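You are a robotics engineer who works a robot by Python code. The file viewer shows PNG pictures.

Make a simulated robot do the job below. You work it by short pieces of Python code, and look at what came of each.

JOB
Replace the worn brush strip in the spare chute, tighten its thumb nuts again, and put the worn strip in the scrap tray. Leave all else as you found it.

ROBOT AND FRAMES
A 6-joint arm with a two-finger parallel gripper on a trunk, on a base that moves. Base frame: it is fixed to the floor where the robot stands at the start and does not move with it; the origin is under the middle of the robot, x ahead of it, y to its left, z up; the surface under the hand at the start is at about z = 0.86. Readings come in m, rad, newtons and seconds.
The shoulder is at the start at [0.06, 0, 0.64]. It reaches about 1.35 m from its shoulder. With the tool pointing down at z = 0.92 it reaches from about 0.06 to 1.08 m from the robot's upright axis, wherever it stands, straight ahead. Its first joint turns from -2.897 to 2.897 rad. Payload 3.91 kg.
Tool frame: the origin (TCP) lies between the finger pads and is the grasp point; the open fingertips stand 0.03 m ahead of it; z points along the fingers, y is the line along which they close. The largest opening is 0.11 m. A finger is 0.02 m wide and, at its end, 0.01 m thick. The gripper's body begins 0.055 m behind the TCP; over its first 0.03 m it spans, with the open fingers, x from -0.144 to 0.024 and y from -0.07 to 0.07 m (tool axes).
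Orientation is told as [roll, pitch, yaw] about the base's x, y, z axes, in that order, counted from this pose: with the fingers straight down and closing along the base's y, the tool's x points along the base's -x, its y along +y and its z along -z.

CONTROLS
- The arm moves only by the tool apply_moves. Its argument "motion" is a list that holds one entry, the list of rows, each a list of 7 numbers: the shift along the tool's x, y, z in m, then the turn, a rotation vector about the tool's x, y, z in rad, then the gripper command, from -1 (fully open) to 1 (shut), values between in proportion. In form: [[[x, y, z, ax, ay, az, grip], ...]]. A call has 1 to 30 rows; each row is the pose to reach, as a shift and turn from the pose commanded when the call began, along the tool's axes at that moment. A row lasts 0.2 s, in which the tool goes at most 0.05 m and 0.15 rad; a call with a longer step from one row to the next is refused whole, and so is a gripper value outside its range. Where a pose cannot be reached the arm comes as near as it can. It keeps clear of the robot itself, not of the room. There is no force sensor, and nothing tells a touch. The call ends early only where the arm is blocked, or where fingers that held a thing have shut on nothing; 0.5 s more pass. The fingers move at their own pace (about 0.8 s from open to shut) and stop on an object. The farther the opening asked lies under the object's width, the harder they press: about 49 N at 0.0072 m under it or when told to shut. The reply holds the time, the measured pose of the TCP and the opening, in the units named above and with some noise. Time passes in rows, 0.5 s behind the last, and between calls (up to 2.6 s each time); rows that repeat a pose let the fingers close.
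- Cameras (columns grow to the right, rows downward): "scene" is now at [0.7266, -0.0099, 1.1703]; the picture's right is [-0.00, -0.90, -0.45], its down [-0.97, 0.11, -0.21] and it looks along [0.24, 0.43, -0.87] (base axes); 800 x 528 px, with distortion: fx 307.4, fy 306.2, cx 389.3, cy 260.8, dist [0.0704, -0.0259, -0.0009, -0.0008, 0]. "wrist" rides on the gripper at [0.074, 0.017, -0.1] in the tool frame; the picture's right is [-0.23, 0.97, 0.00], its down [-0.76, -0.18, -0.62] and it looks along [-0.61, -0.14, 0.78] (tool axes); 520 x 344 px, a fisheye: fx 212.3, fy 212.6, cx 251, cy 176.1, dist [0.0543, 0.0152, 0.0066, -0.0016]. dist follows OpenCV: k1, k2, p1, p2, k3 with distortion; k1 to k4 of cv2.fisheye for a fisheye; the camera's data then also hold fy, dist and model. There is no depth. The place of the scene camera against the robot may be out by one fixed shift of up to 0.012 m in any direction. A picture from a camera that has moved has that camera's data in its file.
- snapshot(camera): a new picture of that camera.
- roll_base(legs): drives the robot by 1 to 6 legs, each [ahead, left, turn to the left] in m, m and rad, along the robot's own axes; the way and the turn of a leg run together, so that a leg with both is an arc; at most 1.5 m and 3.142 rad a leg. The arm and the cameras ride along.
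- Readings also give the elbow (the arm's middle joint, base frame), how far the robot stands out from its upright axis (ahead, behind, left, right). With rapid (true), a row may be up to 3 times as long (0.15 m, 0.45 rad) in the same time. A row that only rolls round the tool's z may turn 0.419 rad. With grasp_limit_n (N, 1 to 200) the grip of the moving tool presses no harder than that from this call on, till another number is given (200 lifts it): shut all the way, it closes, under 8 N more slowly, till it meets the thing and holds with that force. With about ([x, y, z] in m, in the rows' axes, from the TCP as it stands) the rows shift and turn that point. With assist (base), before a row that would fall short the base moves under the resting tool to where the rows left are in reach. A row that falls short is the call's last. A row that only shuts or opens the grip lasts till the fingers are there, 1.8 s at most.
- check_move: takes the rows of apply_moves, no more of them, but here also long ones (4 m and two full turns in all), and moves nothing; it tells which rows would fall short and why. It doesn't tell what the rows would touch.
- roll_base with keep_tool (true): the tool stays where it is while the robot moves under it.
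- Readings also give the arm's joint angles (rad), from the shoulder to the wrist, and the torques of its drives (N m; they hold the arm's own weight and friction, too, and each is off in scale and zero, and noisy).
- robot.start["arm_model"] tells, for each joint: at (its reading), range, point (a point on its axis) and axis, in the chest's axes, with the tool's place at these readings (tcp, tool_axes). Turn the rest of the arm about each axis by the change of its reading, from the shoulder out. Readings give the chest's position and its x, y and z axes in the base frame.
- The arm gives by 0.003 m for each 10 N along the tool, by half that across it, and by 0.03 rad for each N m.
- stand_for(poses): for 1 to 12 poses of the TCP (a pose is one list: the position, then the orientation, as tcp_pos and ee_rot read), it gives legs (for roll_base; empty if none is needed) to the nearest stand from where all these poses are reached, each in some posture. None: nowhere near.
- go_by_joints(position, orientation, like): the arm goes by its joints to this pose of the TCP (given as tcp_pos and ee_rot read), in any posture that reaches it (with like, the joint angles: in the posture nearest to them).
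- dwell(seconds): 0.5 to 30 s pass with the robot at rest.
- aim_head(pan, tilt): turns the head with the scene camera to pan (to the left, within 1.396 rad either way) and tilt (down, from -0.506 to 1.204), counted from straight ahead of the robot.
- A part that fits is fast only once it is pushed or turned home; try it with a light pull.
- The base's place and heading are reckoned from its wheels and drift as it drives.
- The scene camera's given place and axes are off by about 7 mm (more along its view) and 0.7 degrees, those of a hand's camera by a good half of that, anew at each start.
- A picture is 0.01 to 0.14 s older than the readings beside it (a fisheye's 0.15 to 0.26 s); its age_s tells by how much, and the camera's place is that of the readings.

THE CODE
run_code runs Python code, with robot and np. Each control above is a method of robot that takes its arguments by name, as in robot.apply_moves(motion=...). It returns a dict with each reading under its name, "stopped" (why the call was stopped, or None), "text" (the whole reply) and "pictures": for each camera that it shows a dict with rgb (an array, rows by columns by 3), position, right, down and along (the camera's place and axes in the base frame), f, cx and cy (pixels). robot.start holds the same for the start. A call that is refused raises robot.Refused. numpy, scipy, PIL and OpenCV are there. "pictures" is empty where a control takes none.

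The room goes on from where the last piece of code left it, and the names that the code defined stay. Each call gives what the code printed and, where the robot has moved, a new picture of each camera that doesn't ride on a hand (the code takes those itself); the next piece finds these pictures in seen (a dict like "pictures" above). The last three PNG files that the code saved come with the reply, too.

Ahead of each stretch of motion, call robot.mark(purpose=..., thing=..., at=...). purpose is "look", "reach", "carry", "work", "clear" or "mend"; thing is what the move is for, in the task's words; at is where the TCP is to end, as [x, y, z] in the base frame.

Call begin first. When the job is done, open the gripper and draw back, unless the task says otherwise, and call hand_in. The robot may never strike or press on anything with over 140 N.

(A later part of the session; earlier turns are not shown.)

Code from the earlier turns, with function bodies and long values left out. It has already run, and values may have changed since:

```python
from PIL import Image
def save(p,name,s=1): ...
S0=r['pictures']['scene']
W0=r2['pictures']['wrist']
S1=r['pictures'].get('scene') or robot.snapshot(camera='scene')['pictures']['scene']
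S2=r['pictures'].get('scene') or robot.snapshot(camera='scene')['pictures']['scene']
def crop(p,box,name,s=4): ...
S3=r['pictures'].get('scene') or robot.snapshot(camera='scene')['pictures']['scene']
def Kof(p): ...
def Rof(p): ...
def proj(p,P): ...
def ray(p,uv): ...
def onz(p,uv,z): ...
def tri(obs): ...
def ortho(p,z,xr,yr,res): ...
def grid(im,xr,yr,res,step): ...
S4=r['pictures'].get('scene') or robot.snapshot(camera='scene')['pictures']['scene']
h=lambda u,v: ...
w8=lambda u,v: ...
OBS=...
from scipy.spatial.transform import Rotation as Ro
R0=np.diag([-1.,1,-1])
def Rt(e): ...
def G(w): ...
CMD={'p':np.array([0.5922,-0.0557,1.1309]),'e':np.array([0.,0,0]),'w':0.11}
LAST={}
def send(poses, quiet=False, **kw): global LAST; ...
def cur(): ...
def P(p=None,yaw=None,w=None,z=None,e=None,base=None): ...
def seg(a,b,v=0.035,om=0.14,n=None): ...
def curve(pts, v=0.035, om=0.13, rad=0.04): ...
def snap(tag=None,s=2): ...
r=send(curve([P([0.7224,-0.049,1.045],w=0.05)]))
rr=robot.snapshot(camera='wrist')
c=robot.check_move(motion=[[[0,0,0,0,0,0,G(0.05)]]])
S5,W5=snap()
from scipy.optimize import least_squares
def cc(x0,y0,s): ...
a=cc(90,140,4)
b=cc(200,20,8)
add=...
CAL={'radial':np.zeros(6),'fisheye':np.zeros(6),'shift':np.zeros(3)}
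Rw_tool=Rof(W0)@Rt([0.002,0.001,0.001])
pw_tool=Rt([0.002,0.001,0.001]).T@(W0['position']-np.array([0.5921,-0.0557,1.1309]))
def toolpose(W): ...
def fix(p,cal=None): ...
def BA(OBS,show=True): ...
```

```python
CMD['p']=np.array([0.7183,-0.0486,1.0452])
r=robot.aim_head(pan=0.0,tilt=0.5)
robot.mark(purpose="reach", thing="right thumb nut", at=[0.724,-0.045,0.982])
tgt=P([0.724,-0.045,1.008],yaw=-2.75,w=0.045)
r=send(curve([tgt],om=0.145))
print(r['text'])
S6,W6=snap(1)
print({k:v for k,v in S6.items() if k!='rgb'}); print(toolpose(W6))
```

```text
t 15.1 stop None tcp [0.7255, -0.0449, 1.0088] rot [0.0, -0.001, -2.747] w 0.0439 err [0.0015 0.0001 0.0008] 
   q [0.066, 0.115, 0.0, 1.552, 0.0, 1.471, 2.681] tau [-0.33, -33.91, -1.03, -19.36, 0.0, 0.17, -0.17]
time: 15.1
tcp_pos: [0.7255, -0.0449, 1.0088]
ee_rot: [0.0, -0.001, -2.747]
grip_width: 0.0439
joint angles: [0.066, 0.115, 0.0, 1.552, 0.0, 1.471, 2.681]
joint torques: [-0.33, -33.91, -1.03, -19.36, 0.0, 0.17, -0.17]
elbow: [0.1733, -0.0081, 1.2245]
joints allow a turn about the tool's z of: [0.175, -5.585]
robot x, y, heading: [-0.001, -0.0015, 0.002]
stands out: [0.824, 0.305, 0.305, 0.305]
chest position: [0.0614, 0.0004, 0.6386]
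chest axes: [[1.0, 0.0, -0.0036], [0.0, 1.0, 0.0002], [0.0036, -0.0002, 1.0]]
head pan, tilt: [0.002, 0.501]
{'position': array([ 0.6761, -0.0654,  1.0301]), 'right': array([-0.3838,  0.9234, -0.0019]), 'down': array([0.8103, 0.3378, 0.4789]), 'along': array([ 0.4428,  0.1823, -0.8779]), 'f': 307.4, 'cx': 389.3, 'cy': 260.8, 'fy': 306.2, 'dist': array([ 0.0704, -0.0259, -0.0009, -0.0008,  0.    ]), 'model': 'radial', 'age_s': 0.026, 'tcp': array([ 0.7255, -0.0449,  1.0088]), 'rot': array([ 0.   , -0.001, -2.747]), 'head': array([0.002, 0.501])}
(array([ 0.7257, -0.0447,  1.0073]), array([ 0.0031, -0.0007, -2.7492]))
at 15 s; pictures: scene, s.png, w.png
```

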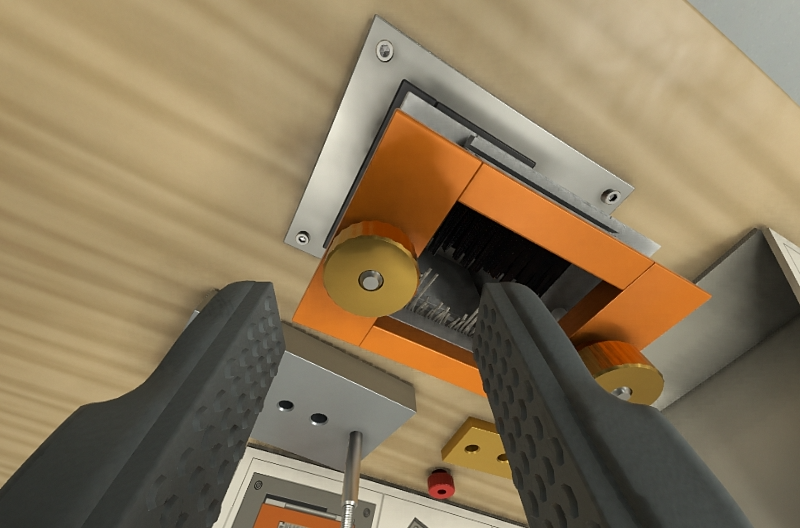

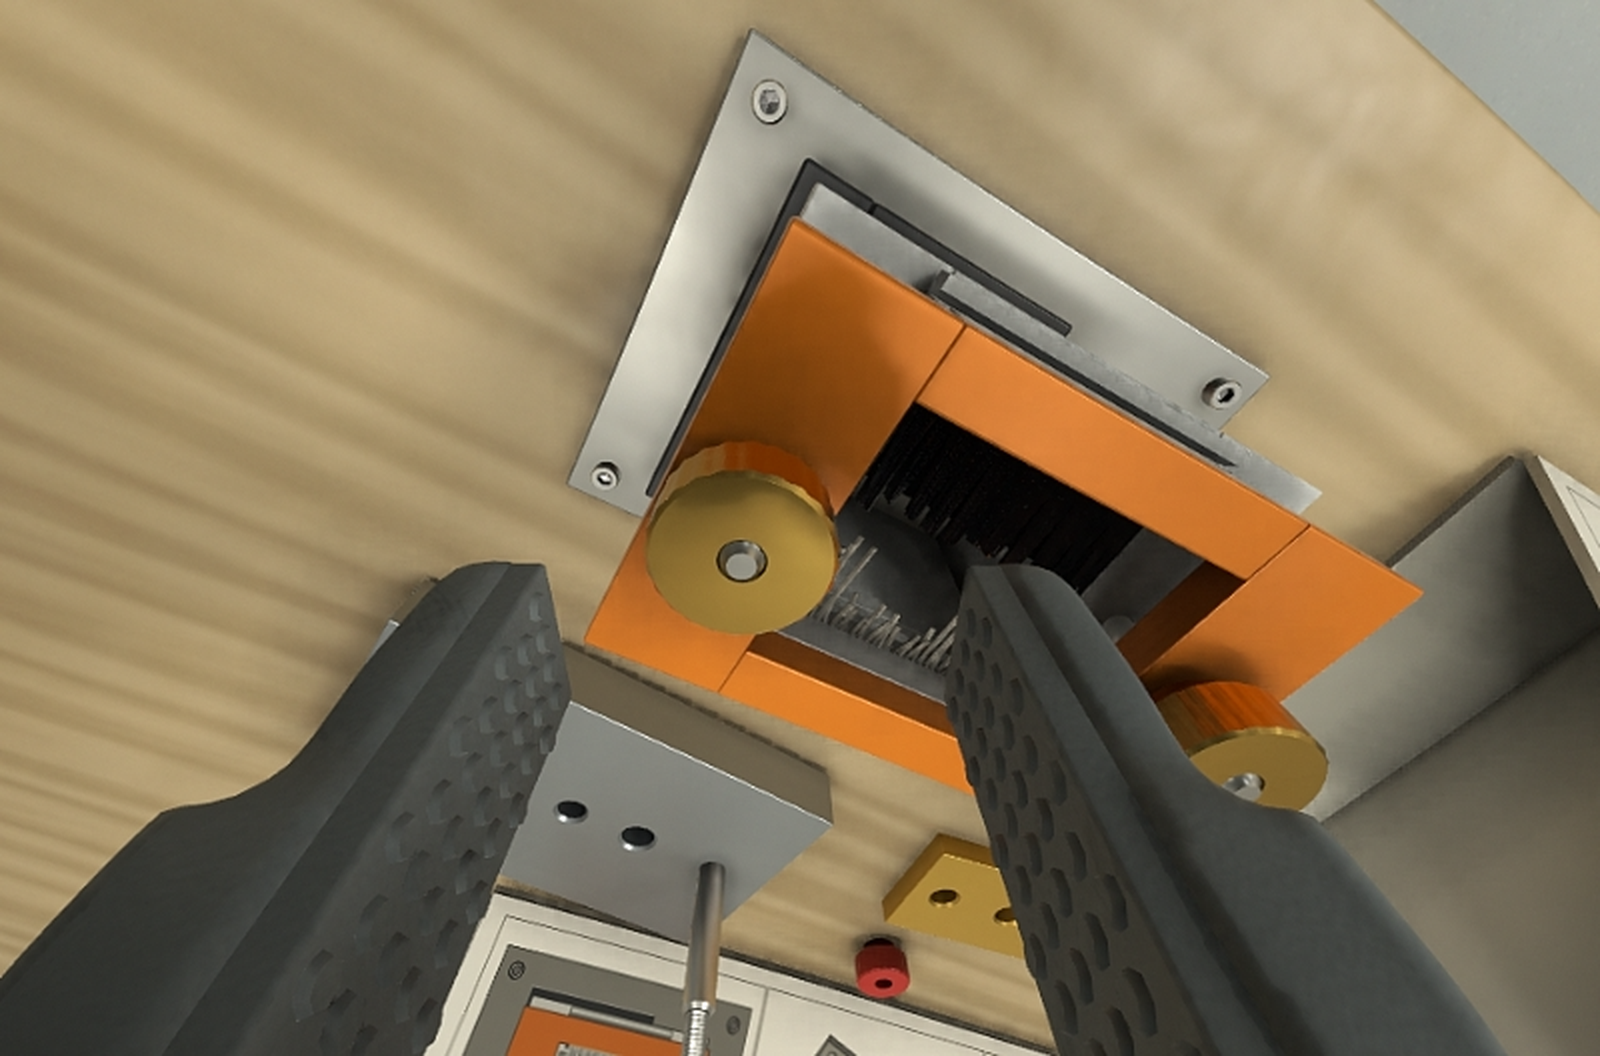

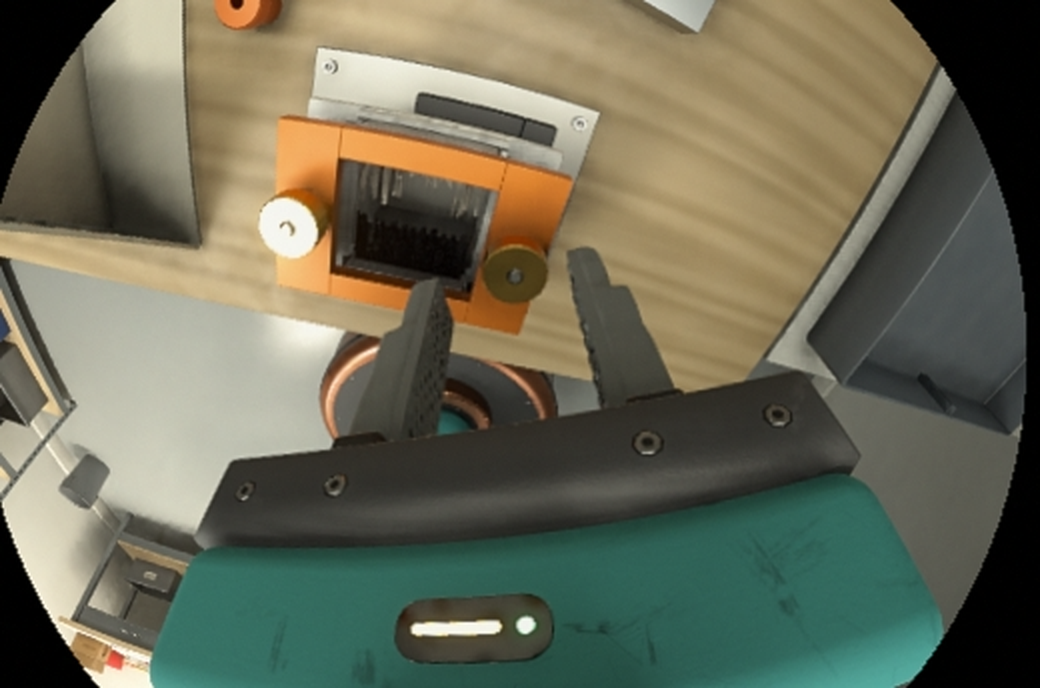

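```python
add={'Rn':[(S6,h(742,567)),(W6,h(514.5,277.5))],'Ln':[(W6,h(286,230))],
'sNR':[(S6,h(769,102))],'sNL':[(S6,h(1226,395))],'sFR':[(S6,h(604,478)),(W6,h(579.5,124))],'sFL':[(W6,h(330.5,67))],
'pNR':[(S6,h(751,32))],'pNL':[(S6,h(1269,377))],'pFR':[(S6,h(568,484)),(W6,h(599,112.5))],'pFL':[(W6,h(317.5,47.5))],
'fNR':[(S6,h(793,221))],'fNL':[(S6,h(1424,594))],'fFR':[(S6,h(584,640))],
'iNR':[(S6,h(916,402))],'iNL':[(S6,h(1247,581))],'iFR':[(S6,h(746,651))],
'b1bot':[(S6,h(1534,457))]}
for k,v in add.items():
    if k!='b1bot': OBS[k]=OBS[k]+v
for p in (S0,S1,S2,S3,S4,W0): p['rot']=np.array([0.002,0.001,0.001]); p['tcp']=np.array([0.5921,-0.0557,1.1309])
CAL['tshift']=np.zeros(3)
def fix(p,cal=None):
    cal=cal or CAL; c=cal[p['model']]; R=Rof(p); q=dict(p)
    q['position']=p['position']+R.T@c[:3]
    if p['model']=='radial': q['position']=q['position']+cal['shift']+Rt(p['rot'])@cal['tshift']
    Rn=Ro.from_rotvec(c[3:]).as_matrix()@R
    q['right'],q['down'],q['along']=Rn; return q
def BA(OBS,show=True):
    keys=list(OBS); X0=np.array([tri([(fix(p),uv) for p,uv in OBS[k]])[0] for k in keys])
    cams={}
    for i,k in enumerate(keys):
        for p,uv in OBS[k]: cams.setdefault(id(p),[p,[],[]]); cams[id(p)][1].append(i); cams[id(p)][2].append(uv)
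    def f(x):
        cal={'radial':x[:6],'fisheye':x[6:12],'shift':x[12:15],'tshift':x[15:18]}; X=x[18:].reshape(-1,3); out=[]
        for p,ii,uv in cams.values(): out.append((proj(fix(p,cal),X[ii])-np.array(uv)).ravel())
        out.append(0.4*x[:18]/np.array([.005,.005,.008,.01,.01,.01,.003,.003,.004,.006,.006,.006]+[.006]*6))
        return np.concatenate(out)
    s=least_squares(f,np.concatenate([CAL['radial'],CAL['fisheye'],CAL['shift'],CAL['tshift'],X0.ravel()]),loss='soft_l1',f_scale=0.7,x_scale=0.001)
    x=s.x; CAL.update(radial=x[:6],fisheye=x[6:12],shift=x[12:15],tshift=x[15:18])
    C=np.linalg.inv(s.jac.T@s.jac)*0.4**2; sd=np.sqrt(np.diag(C))
    print(CAL,'rms',np.sqrt(np.mean(s.fun**2)),sd[:18])
    X=dict(zip(keys,x[18:].reshape(-1,3)))
    if show:
        for i,k in enumerate(keys): print(k,X[k],sd[18+3*i:21+3*i],round(max(np.abs(proj(fix(p),X[k])[0]-uv).max() for p,uv in OBS[k]),1))
    return X
PT=BA(OBS)
# finger tip corners in the scene picture -> tool frame, from the known opening
tp,te=toolpose(W6); Rr=Rt(te); f6=fix(S6)
for pr in (((544,565),(967,567)),((571,699),(946,700))):
    d=ray(f6,[h(*pr[0]),h(*pr[1])])@Rr; o=Rr.T@(f6['position']-tp)
    d=d/d[:,2:3]; t=0.0439/abs(d[0,1]-d[1,1]); print(o+d*t)
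print(o)
```

```text
{'radial': array([ 0.0006,  0.0011,  0.0002,  0.0066, -0.0052,  0.0058]), 'fisheye': array([-0.0034,  0.0007,  0.0005, -0.0053, -0.0043, -0.0009]), 'shift': array([0.0047, 0.0043, 0.0004]), 'tshift': array([ 0.0006,  0.0002, -0.001 ])} rms 0.38655575268710696 [0.0003 0.0003 0.0001 0.0007 0.0005 0.0003 0.0004 0.002  0.0026 0.0014
 0.0014 0.0012 0.0001 0.0001 0.0046 0.0003 0.0004 0.0046]
Ln [0.7331 0.042  0.965 ] [0.0002 0.0002 0.0033] 0.7
Rn [ 0.7247 -0.0474  0.9644] [0.0001 0.0002 0.0033] 0.8
sNL [0.6835 0.0719 0.8653] [0.0002 0.0007 0.0034] 0.9
sNR [ 0.6704 -0.0674  0.8645] [0.0002 0.0002 0.0035] 0.8
sFR [ 0.774  -0.0773  0.8648] [0.0002 0.0002 0.0033] 0.7
pFR [ 0.7823 -0.0874  0.8616] [0.0002 0.0002 0.0033] 0.8
pNR [ 0.6605 -0.0758  0.8624] [0.0002 0.0002 0.0034] 0.4
pNL [0.6751 0.0827 0.8602] [0.0002 0.0005 0.0034] 1.0
pFL [0.7976 0.0706 0.8608] [0.0002 0.0005 0.0035] 0.3
fNL [0.6969 0.0587 0.9474] [0.0002 0.0003 0.0033] 0.8
fNR [ 0.6859 -0.0567  0.9473] [0.0002 0.0002 0.0033] 0.6
fFL [0.7717 0.0514 0.9471] [0.0002 0.0003 0.0033] 1.3
fFR [ 0.7608 -0.064   0.9469] [0.0002 0.0002 0.0033] 0.9
iNL [0.7059 0.0314 0.9476] [0.0002 0.0002 0.0033] 0.8
iNR [ 0.6998 -0.0318  0.9476] [0.0002 0.0002 0.0033] 0.5
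iFL [0.7577 0.0267 0.947 ] [0.0002 0.0002 0.0033] 0.7
iFR [ 0.7518 -0.0369  0.9472] [0.0002 0.0002 0.0033] 0.9
tblNR [ 0.5737 -0.2752  0.8568] [0.0005 0.0006 0.0034] 0.9
b1top [0.8154 0.1583 1.1219] [0.0004 0.0005 0.0033] 2.0
b1bot [0.6645 0.1678 0.8608] [0.0003 0.0006 0.0034] 0.7
orange [0.8213 0.1059 0.8853] [0.0003 0.0005 0.0034] 0.5
gNR [ 0.8364 -0.1215  0.8814] [0.0003 0.0003 0.0034] 0.4
gFR [ 0.9328 -0.1434  0.881 ] [0.0009 0.0004 0.0035] 0.2
gpin [ 0.8888 -0.1102  0.9453] [0.0005 0.0003 0.0033] 0.2
y1 [0.9173 0.2455 0.8649] [0.0012 0.0014 0.004 ] 0.2
y2 [0.917  0.2109 0.866 ] [0.0012 0.0012 0.0039] 0.2
trayNL [1.119  0.5339 0.8898] [0.0041 0.0056 0.0046] 0.3
trayFL [1.2458 0.5321 0.8886] [0.0084 0.0085 0.0059] 0.9
b2botL [1.0364 0.3476 0.8657] [0.0024 0.0026 0.0042] 0.1
tblFL [1.3288 0.7082 0.8573] [0.0099 0.0119 0.0065] 0.8
tblNL [0.6742 0.7816 0.8523] [0.0011 0.011  0.0057] 0.2
sFL [0.7875 0.061  0.8672] [0.0002 0.0007 0.0036] 1.0
[[-0.0109  0.0215  0.0295]
 [-0.0109 -0.0224  0.0295]]
[[ 0.0074  0.0214  0.029 ]
 [ 0.0074 -0.0225  0.029 ]]
[-0.0462 -0.0023 -0.0246]
at 15 s; pictures: none, as the robot has not moved
```

```python
CMD['p']=np.array([0.7251,-0.0448,1.0078])
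RN=np.array([0.7247,-0.0474]); LN=np.array([0.7331,0.0421])
r=send(seg(cur(),P(RN,z=0.981),n=3))
S7,W7=snap(1); print(toolpose(W7))
```

```text
t 16.2 stop None tcp [0.7244, -0.0467, 0.9826] rot [0.0, -0.001, -2.745] w 0.0439 err [-0.0003  0.0007  0.0016] 
   q [0.072, 0.117, 0.0, 1.599, 0.0, 1.424, 2.676] tau [-0.41, -33.45, -0.67, -20.02, -0.12, 0.25, -0.17]
(array([ 0.7255, -0.0483,  0.9821]), array([ 0.0035, -0.0019, -2.7454]))
at 16 s; pictures: scene, s.png, w.png
```

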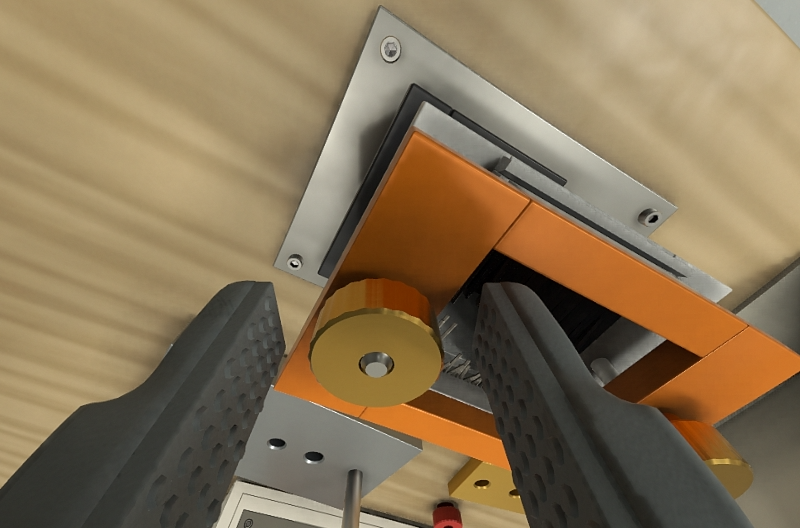

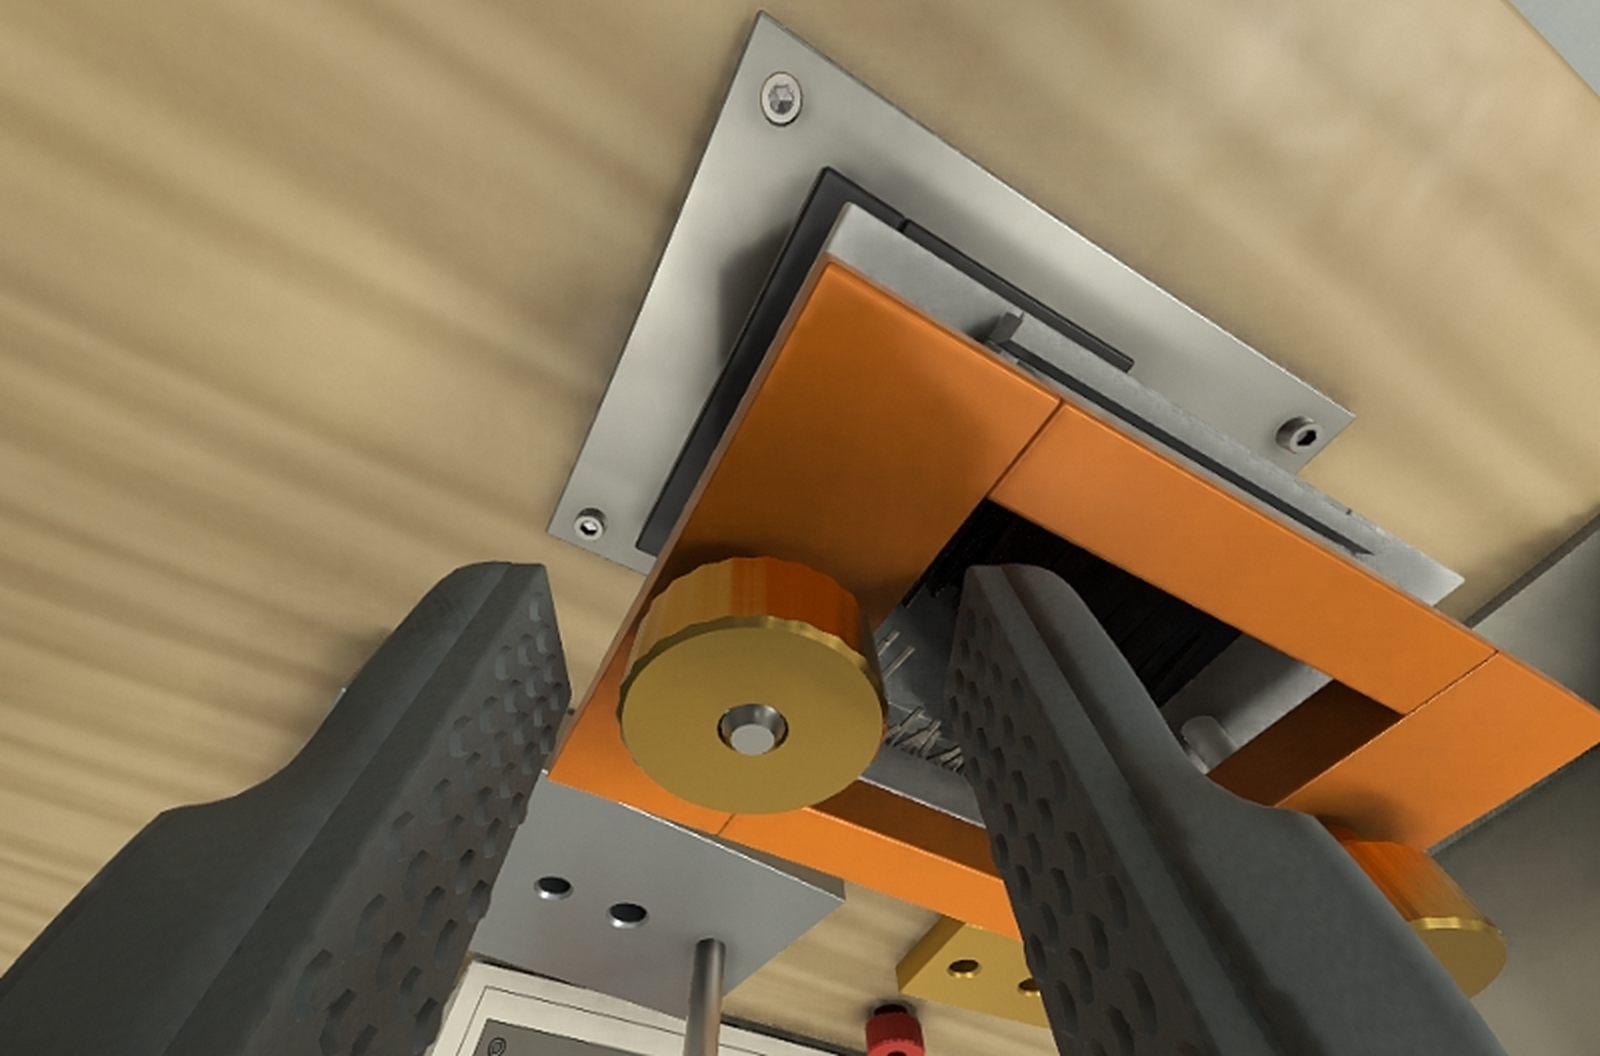

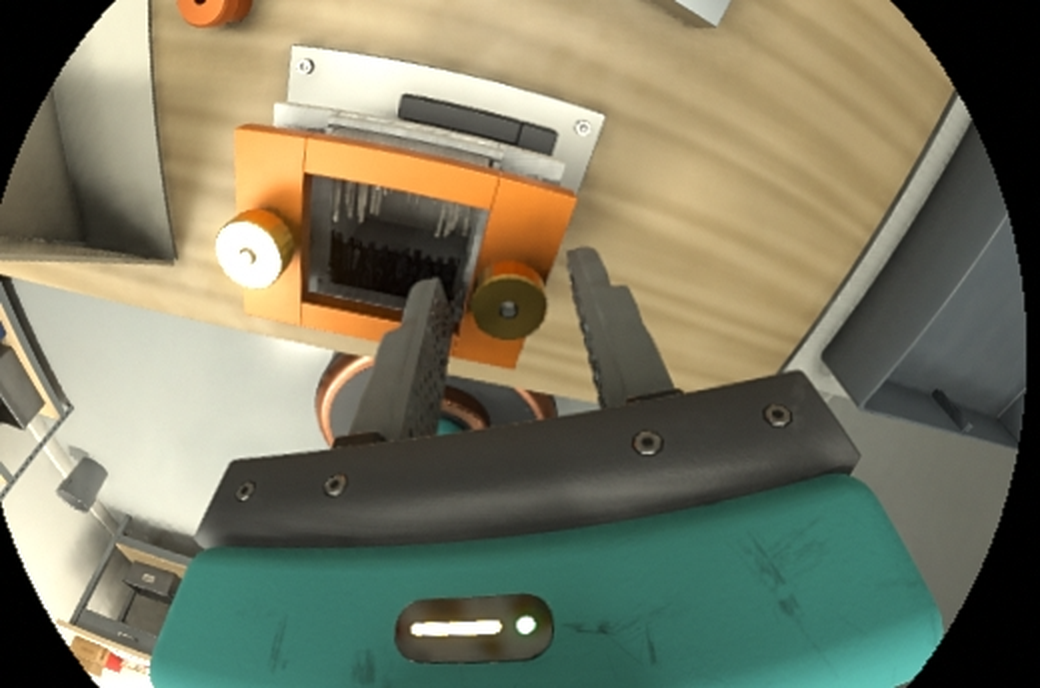

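```python
robot.mark(purpose="work", thing="right thumb nut", at=[0.7247,-0.0474,0.981])
r=send([P(w=0)])
S8,W8=snap(); print(toolpose(W8))
rows=[P(yaw=y) for y in (-2.6,-2.3,-1.92,-1.54,-1.15,-0.77,-0.38,0.0)]
r=send(rows); print(r['stands out'])
S9,W9=snap(); print(toolpose(W9))
def pair(ps,box,name,s=3):
    ims=[Image.fromarray(p['rgb']).crop(box) for p in ps]; w,hh=ims[0].size
    o=Image.new('RGB',(w*s*len(ims),hh*s))
    for i,im in enumerate(ims): o.paste(im.resize((w*s,hh*s),Image.LANCZOS),(i*w*s,0))
    o.save(name)
pair([S8,S9],(270,230,490,450),'a.png',4); save(W9,'w.png',2)
```

```text
t 17.2 stop None tcp [0.7243, -0.0467, 0.9825] rot [0.0, -0.001, -2.745] w 0.0246 err [-0.0004  0.0007  0.0015] 
   q [0.072, 0.117, 0.0, 1.599, 0.0, 1.424, 2.674] tau [0.39, -34.86, -0.76, -20.73, -0.56, 0.12, -0.16]
(array([ 0.7253, -0.0484,  0.9821]), array([ 0.0029, -0.0027, -2.7455]))
t 19.3 stop None tcp [0.7236, -0.0464, 0.9832] rot [-0.002, -0.002, -0.003] w 0.0246 err [-0.0011  0.001   0.0022] 
   q [0.072, 0.115, 0.0, 1.6, 0.0, 1.421, -0.07] tau [-1.61, -33.09, -1.09, -19.87, 0.27, -0.33, -0.13]
[0.835, 0.305, 0.305, 0.305]
(array([ 0.7256, -0.0486,  0.9819]), array([ 0.0032, -0.0012, -0.002 ]))
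at 19 s; pictures: scene, a.png, w.png
```

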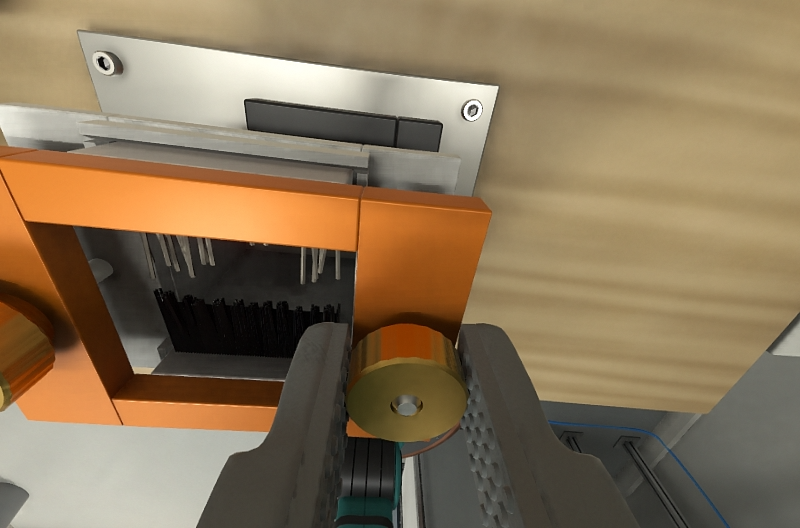

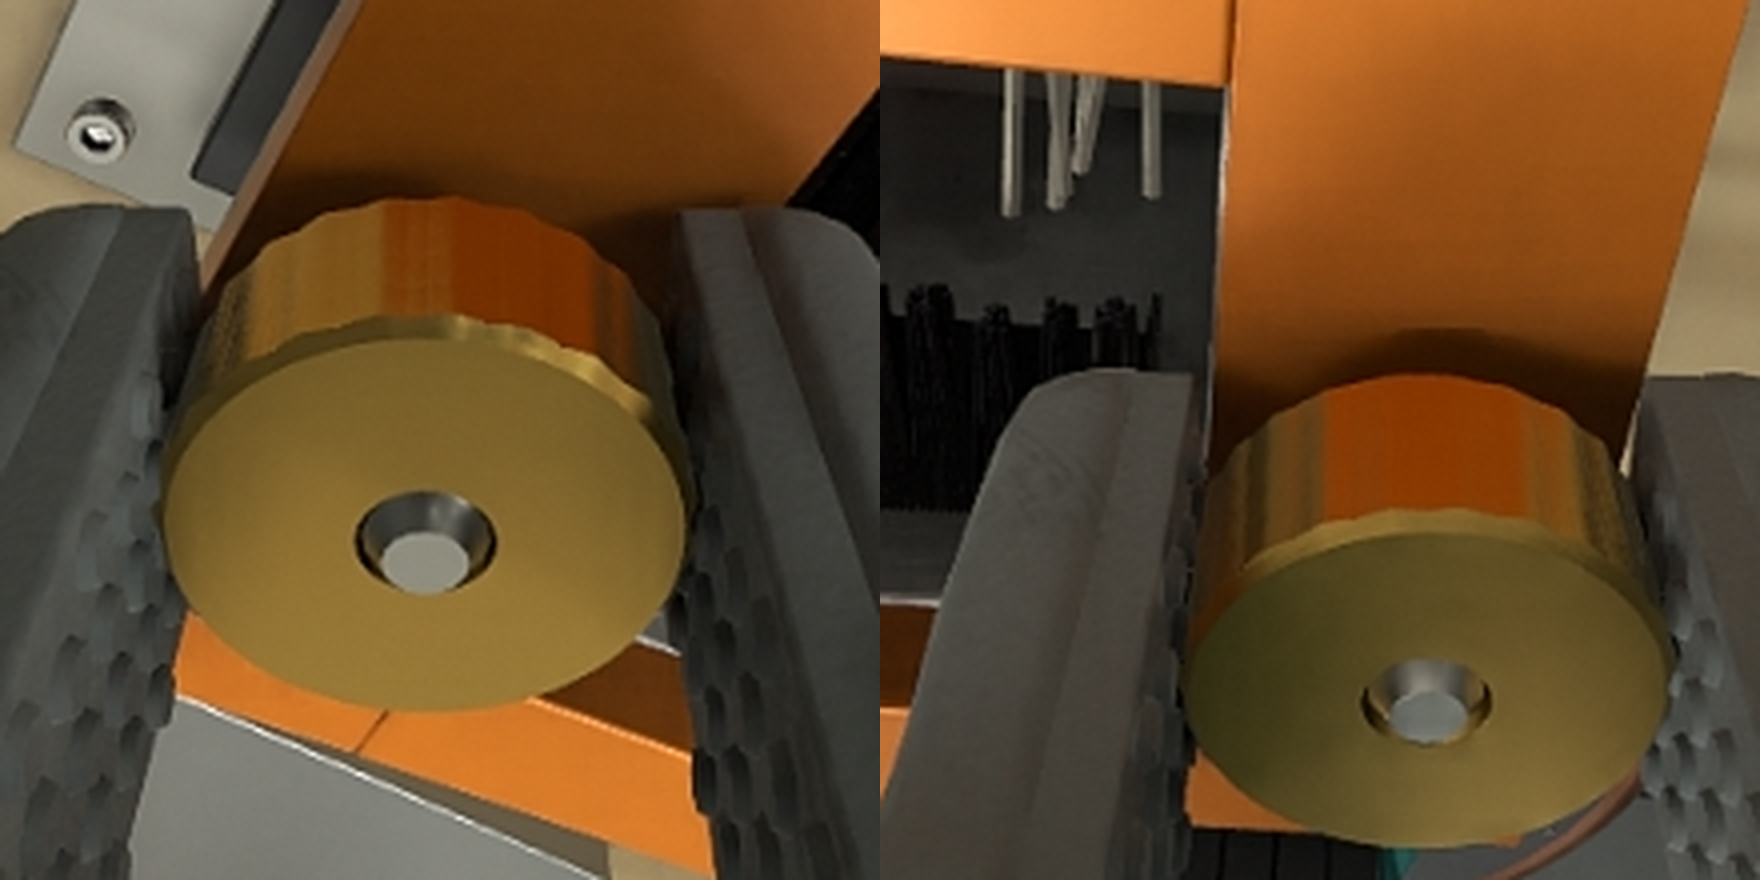

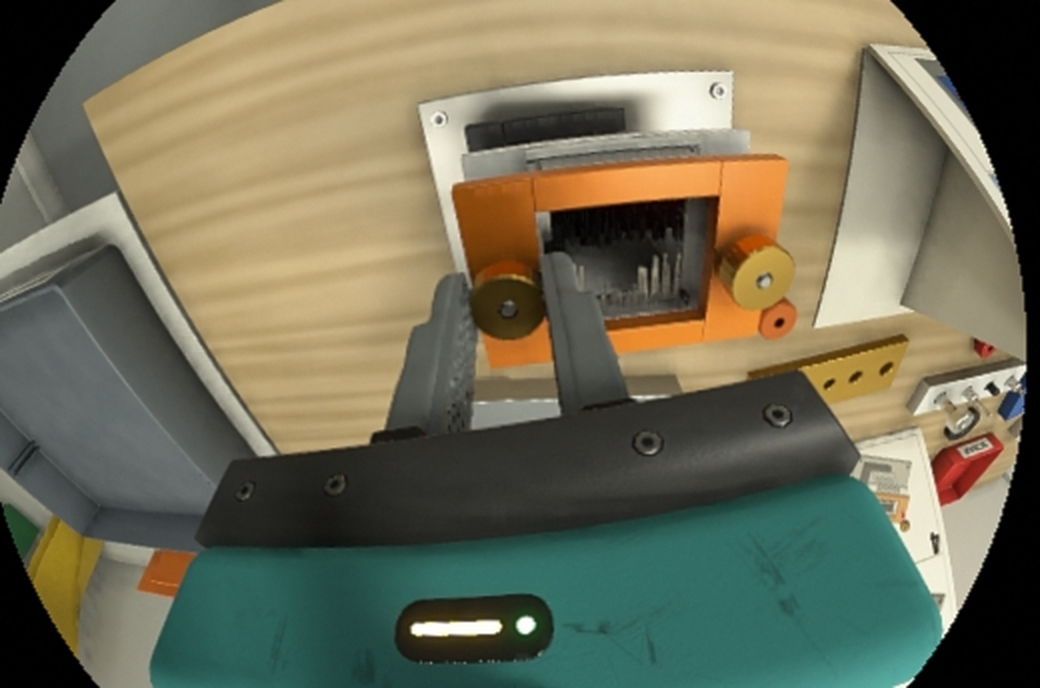

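```python
def rollrows(y1,dz=0.0,w=None,step=0.39,base=None):
    # first and last rows are short and carry the shift; the rest only roll
    a=cur() if base is None else np.array(base,float); y0=a[5]; s=np.sign(y1-y0)
    ya=y0+s*0.14; yb=y1-s*0.14; n=int(np.ceil(abs(yb-ya)/step))
    ww=a[6] if w is None else w
    rows=[P(yaw=y,z=a[2]+dz/2,w=ww,base=a) for y in np.linspace(ya,yb,n+1)]
    rows.append(P(yaw=y1,z=a[2]+dz,w=ww,base=a)); return rows
r=send(rollrows(2.72,dz=0.003)); print(r['text'])
S10,W10=snap(); print(toolpose(W10))
def ncrop(p,X,half=70,s=5):
    u,v=proj(fix(p),X)[0]; u=int(round(u)); v=int(round(v))
    return Image.fromarray(p['rgb']).crop((u-half,v-half,u+half,v+half)).resize((2*half*s,2*half*s),Image.LANCZOS)
def row(ims,name):
    o=Image.new('RGB',(sum(i.width for i in ims),max(i.height for i in ims))); x=0
    for i in ims: o.paste(i,(x,0)); x+=i.width
    o.save(name)
row([ncrop(p,[*RN,0.958],80,4) for p in (S8,S9,S10)],'a.png')
```

```text
t 21.5 stop None tcp [0.7251, -0.0474, 0.9832] rot [0.0, -0.001, 2.719] w 0.0246 err [ 0.0004  0.     -0.0008] 
   q [0.072, 0.115, 0.0, 1.599, 0.002, 1.424, -2.791] tau [-1.38, -39.01, -1.05, -23.72, 0.42, -0.22, -0.16]
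time: 21.5
tcp_pos: [0.7251, -0.0474, 0.9832]
ee_rot: [0.0, -0.001, 2.719]
grip_width: 0.0246
joint angles: [0.072, 0.115, 0.0, 1.599, 0.002, 1.424, -2.791]
joint torques: [-1.38, -39.01, -1.05, -23.72, 0.42, -0.22, -0.16]
elbow: [0.174, -0.0054, 1.2237]
joints allow a turn about the tool's z of: [5.76, -0.175]
robot x, y, heading: [-0.001, -0.0015, 0.002]
stands out: [0.811, 0.305, 0.305, 0.305]
chest position: [0.0616, 0.0003, 0.6385]
chest axes: [[1.0, 0.0, -0.0039], [0.0, 1.0, 0.0003], [0.0039, -0.0003, 1.0]]
head pan, tilt: [0.002, 0.501]
(array([ 0.7256, -0.0476,  0.9818]), array([ 0.0004, -0.0003,  2.7176]))
at 22 s; pictures: scene, a.png
```

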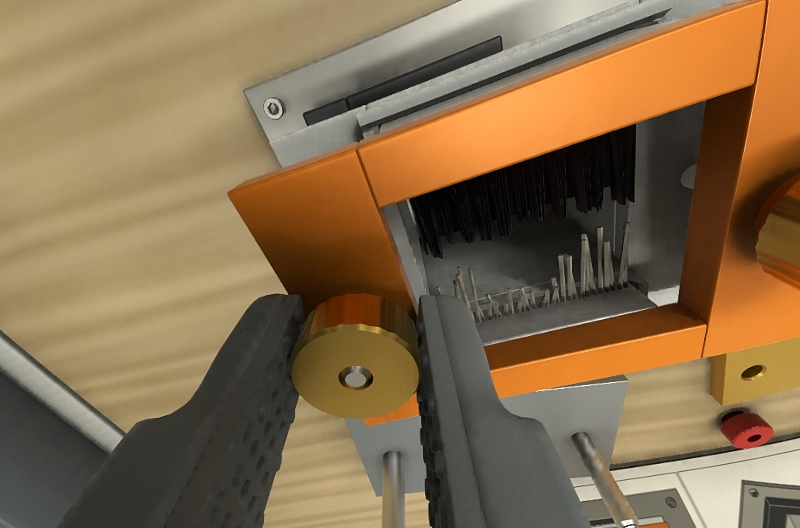

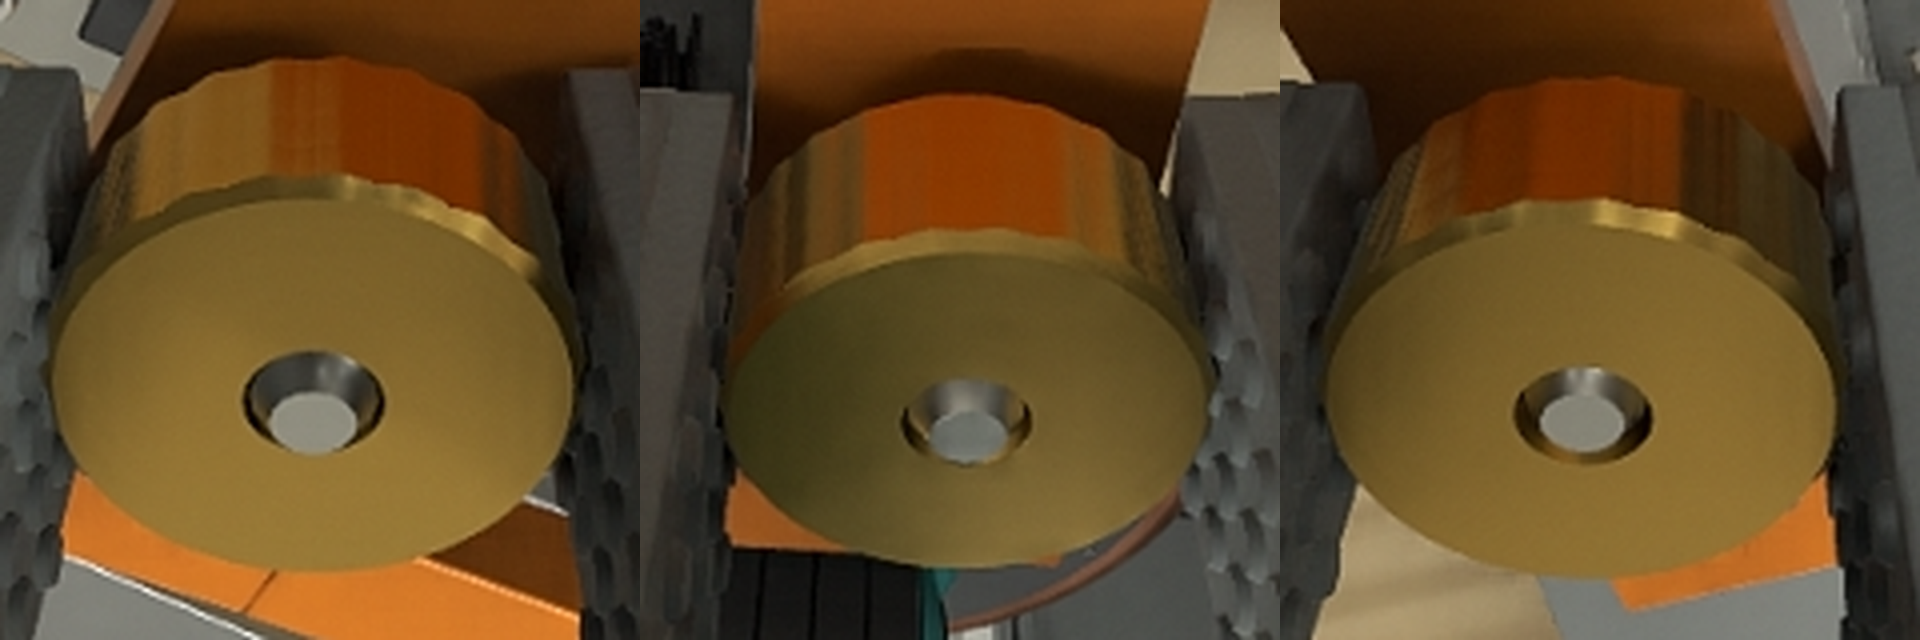

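```python
def unscrew(zg,dz=0.004,y0=-2.74,y1=2.72,quiet=True):
    o=P(w=0.036); rows=[o]+rollrows(y0,dz=zg-o[2],base=o); rows.append(P(w=0,base=rows[-1]))
    r=send(rows,quiet=quiet)
    if r['stopped']: return r
    z0=r['tcp_pos'][2]; t0=r['joint torques']
    r=send(rollrows(y1,dz=dz),quiet=quiet)
    print('grip z',z0,'end z',r['tcp_pos'][2],'cmd',round(CMD['p'][2],4),'w',r['grip_width'],'tau',t0[1],t0[3],'->',r['joint torques'],r['ee_rot'])
    return r
r=unscrew(0.9815)
S11,W11=snap(); print(toolpose(W11))
row([ncrop(p,[*RN,0.958],80,4) for p in (S10,S11)],'a.png')
```

```text
grip z 0.9821 end z 0.9813 cmd 0.9855 w 0.0245 tau -33.82 -19.69 -> [-1.07, -38.68, -0.88, -26.51, 0.24, -0.96, -0.1] [-0.002, -0.004, 2.719]
(array([ 0.7249, -0.0478,  0.9825]), array([-0.0004, -0.002 ,  2.7173]))
at 30 s; pictures: scene, a.png
```

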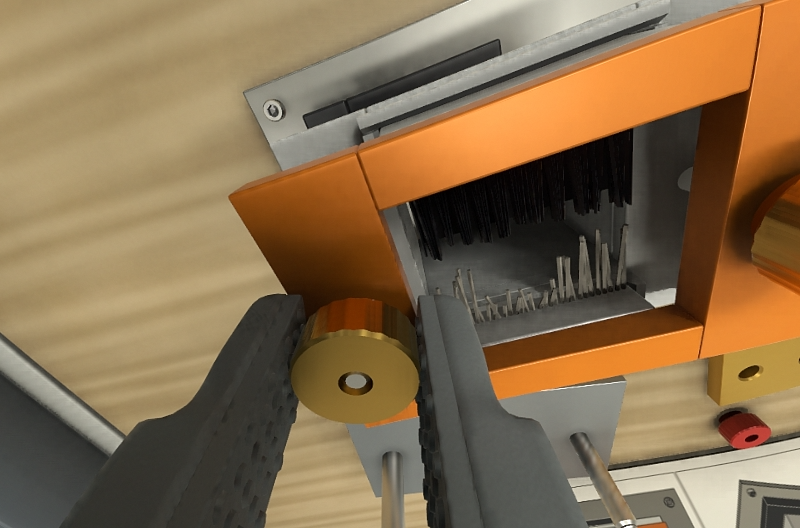

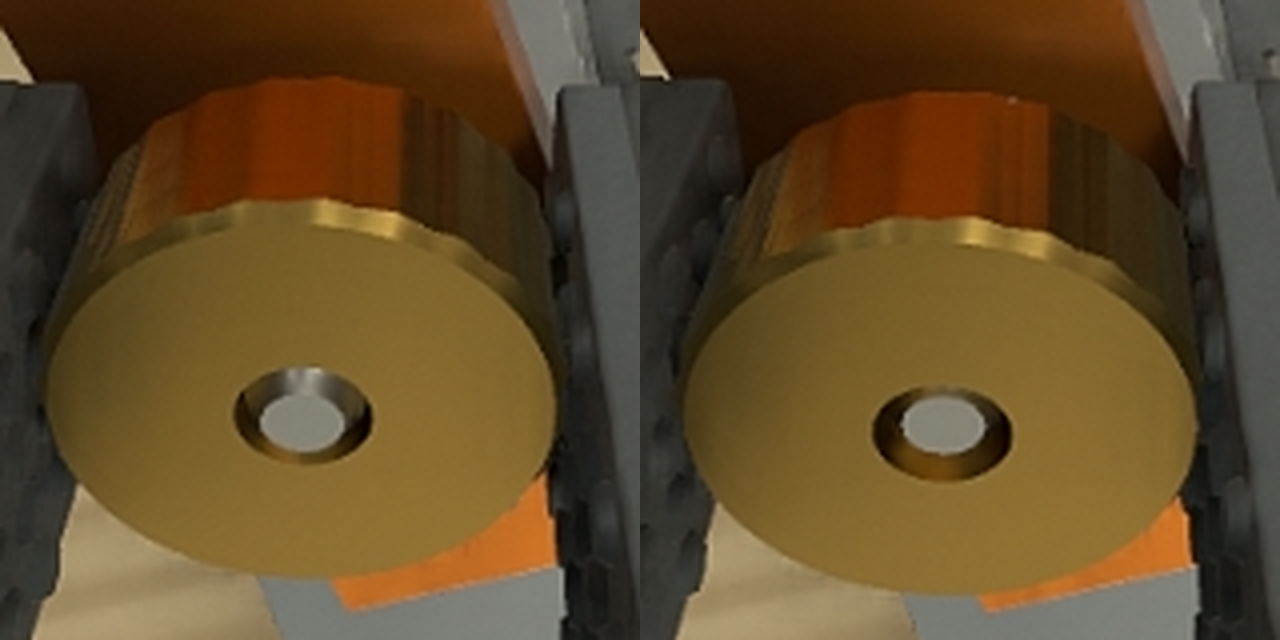

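```python
nstroke=2; pics=[S11]
for i in range(3):
    zg=0.9805+0.00087*nstroke
    r=unscrew(zg,dz=0.0045); nstroke+=1
    S,W=snap(); pics.append(S); tz=toolpose(W)[0][2]; print(nstroke,'lag',CMD['p'][2]-tz)
    if r['stopped'] or CMD['p'][2]-tz<0.002 or r['joint torques'][3]>-23.5: break
row([ncrop(p,[*RN,0.960],80,3) for p in pics],'a.png')
```

```text
grip z 0.9816 end z 0.9847 cmd 0.9867 w 0.0248 tau -34.19 -19.01 -> [-1.65, -41.01, -0.78, -25.5, 0.36, -0.16, -0.17] [0.001, 0.0, 2.718]
3 lag 0.0042030004476475424
grip z 0.9845 end z 0.9854 cmd 0.9876 w 0.0241 tau -33.16 -19.18 -> [-1.17, -41.2, -1.07, -25.77, 0.26, 0.05, -0.19] [0.0, 0.003, 2.718]
4 lag 0.003664283802540469
grip z 0.9856 end z 0.9902 cmd 0.9885 w 0.0246 tau -33.51 -19.3 -> [-1.46, -33.47, -1.02, -20.23, 0.18, 0.0, -0.15] [0.0, 0.002, 2.719]
5 lag -4.797858418681411e-05
at 55 s; pictures: scene, a.png
```

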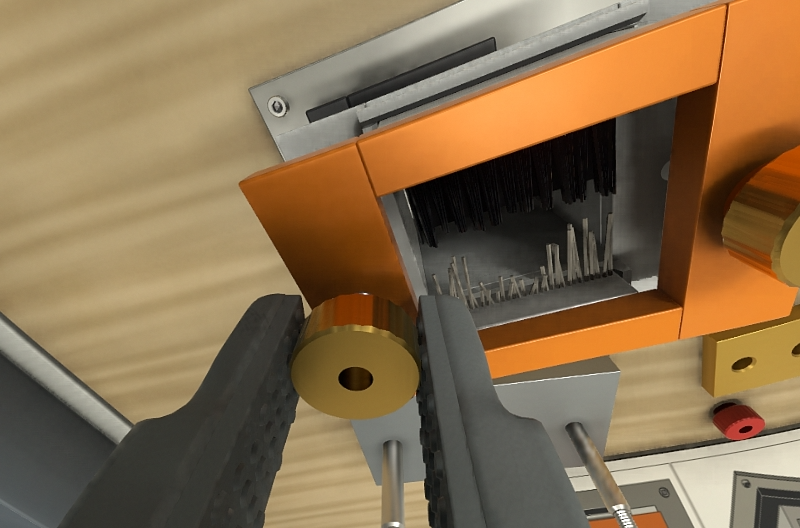

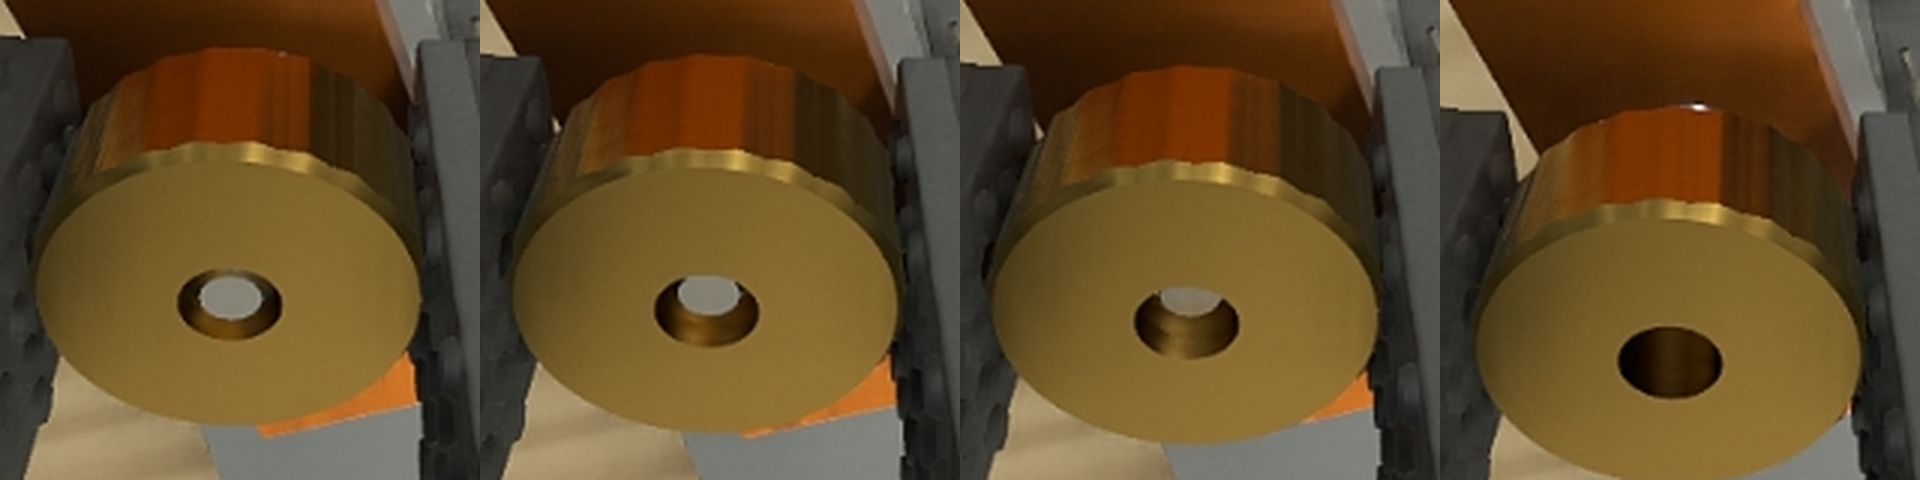

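```python
print('box corner',tri([(fix(S2),h(776,774)),(fix(S4),h(1528,356))]))
NR_PARK=np.array([0.640,-0.215]); NL_PARK=np.array([0.645,-0.155])
robot.mark(purpose="carry", thing="right thumb nut", at=[*NR_PARK,0.893])
a0=cur()
rows=[P(z=0.993),P(z=1.0),P(z=1.008)]
r=send(rows); 
S12,W12=snap(1)
if abs(r['tcp_pos'][2]-1.008)<0.004 and r['grip_width']>0.02:
    r=send(curve([P([0.70,-0.10,1.015],yaw=1.9),P([*NR_PARK,0.99],yaw=0.3),P([*NR_PARK,0.902],yaw=0.0)],om=0.145,rad=0.03))
    S13,W13=snap(); print(toolpose(W13)); save(W13,'w.png',2)
```

```text
box corner (array([ 0.6597, -0.3184,  0.913 ]), [array([0.5, 0.7]), array([-0.8, -0.9])])
t 56.6 stop stopped in row 3: the held thing left the tool; the commanded pose is now the measured one tcp [0.7259, -0.0478, 1.0089] rot [0.0, 0.002, 2.717] w 0.0001 err [ 0.0012 -0.0004  0.0009] 
   q [0.07, 0.115, 0.0, 1.553, -0.002, 1.47, -2.786] tau [-0.63, -33.42, -0.63, -19.54, 0.04, 0.13, -0.12]
at 57 s; pictures: scene, s.png, w.png
```

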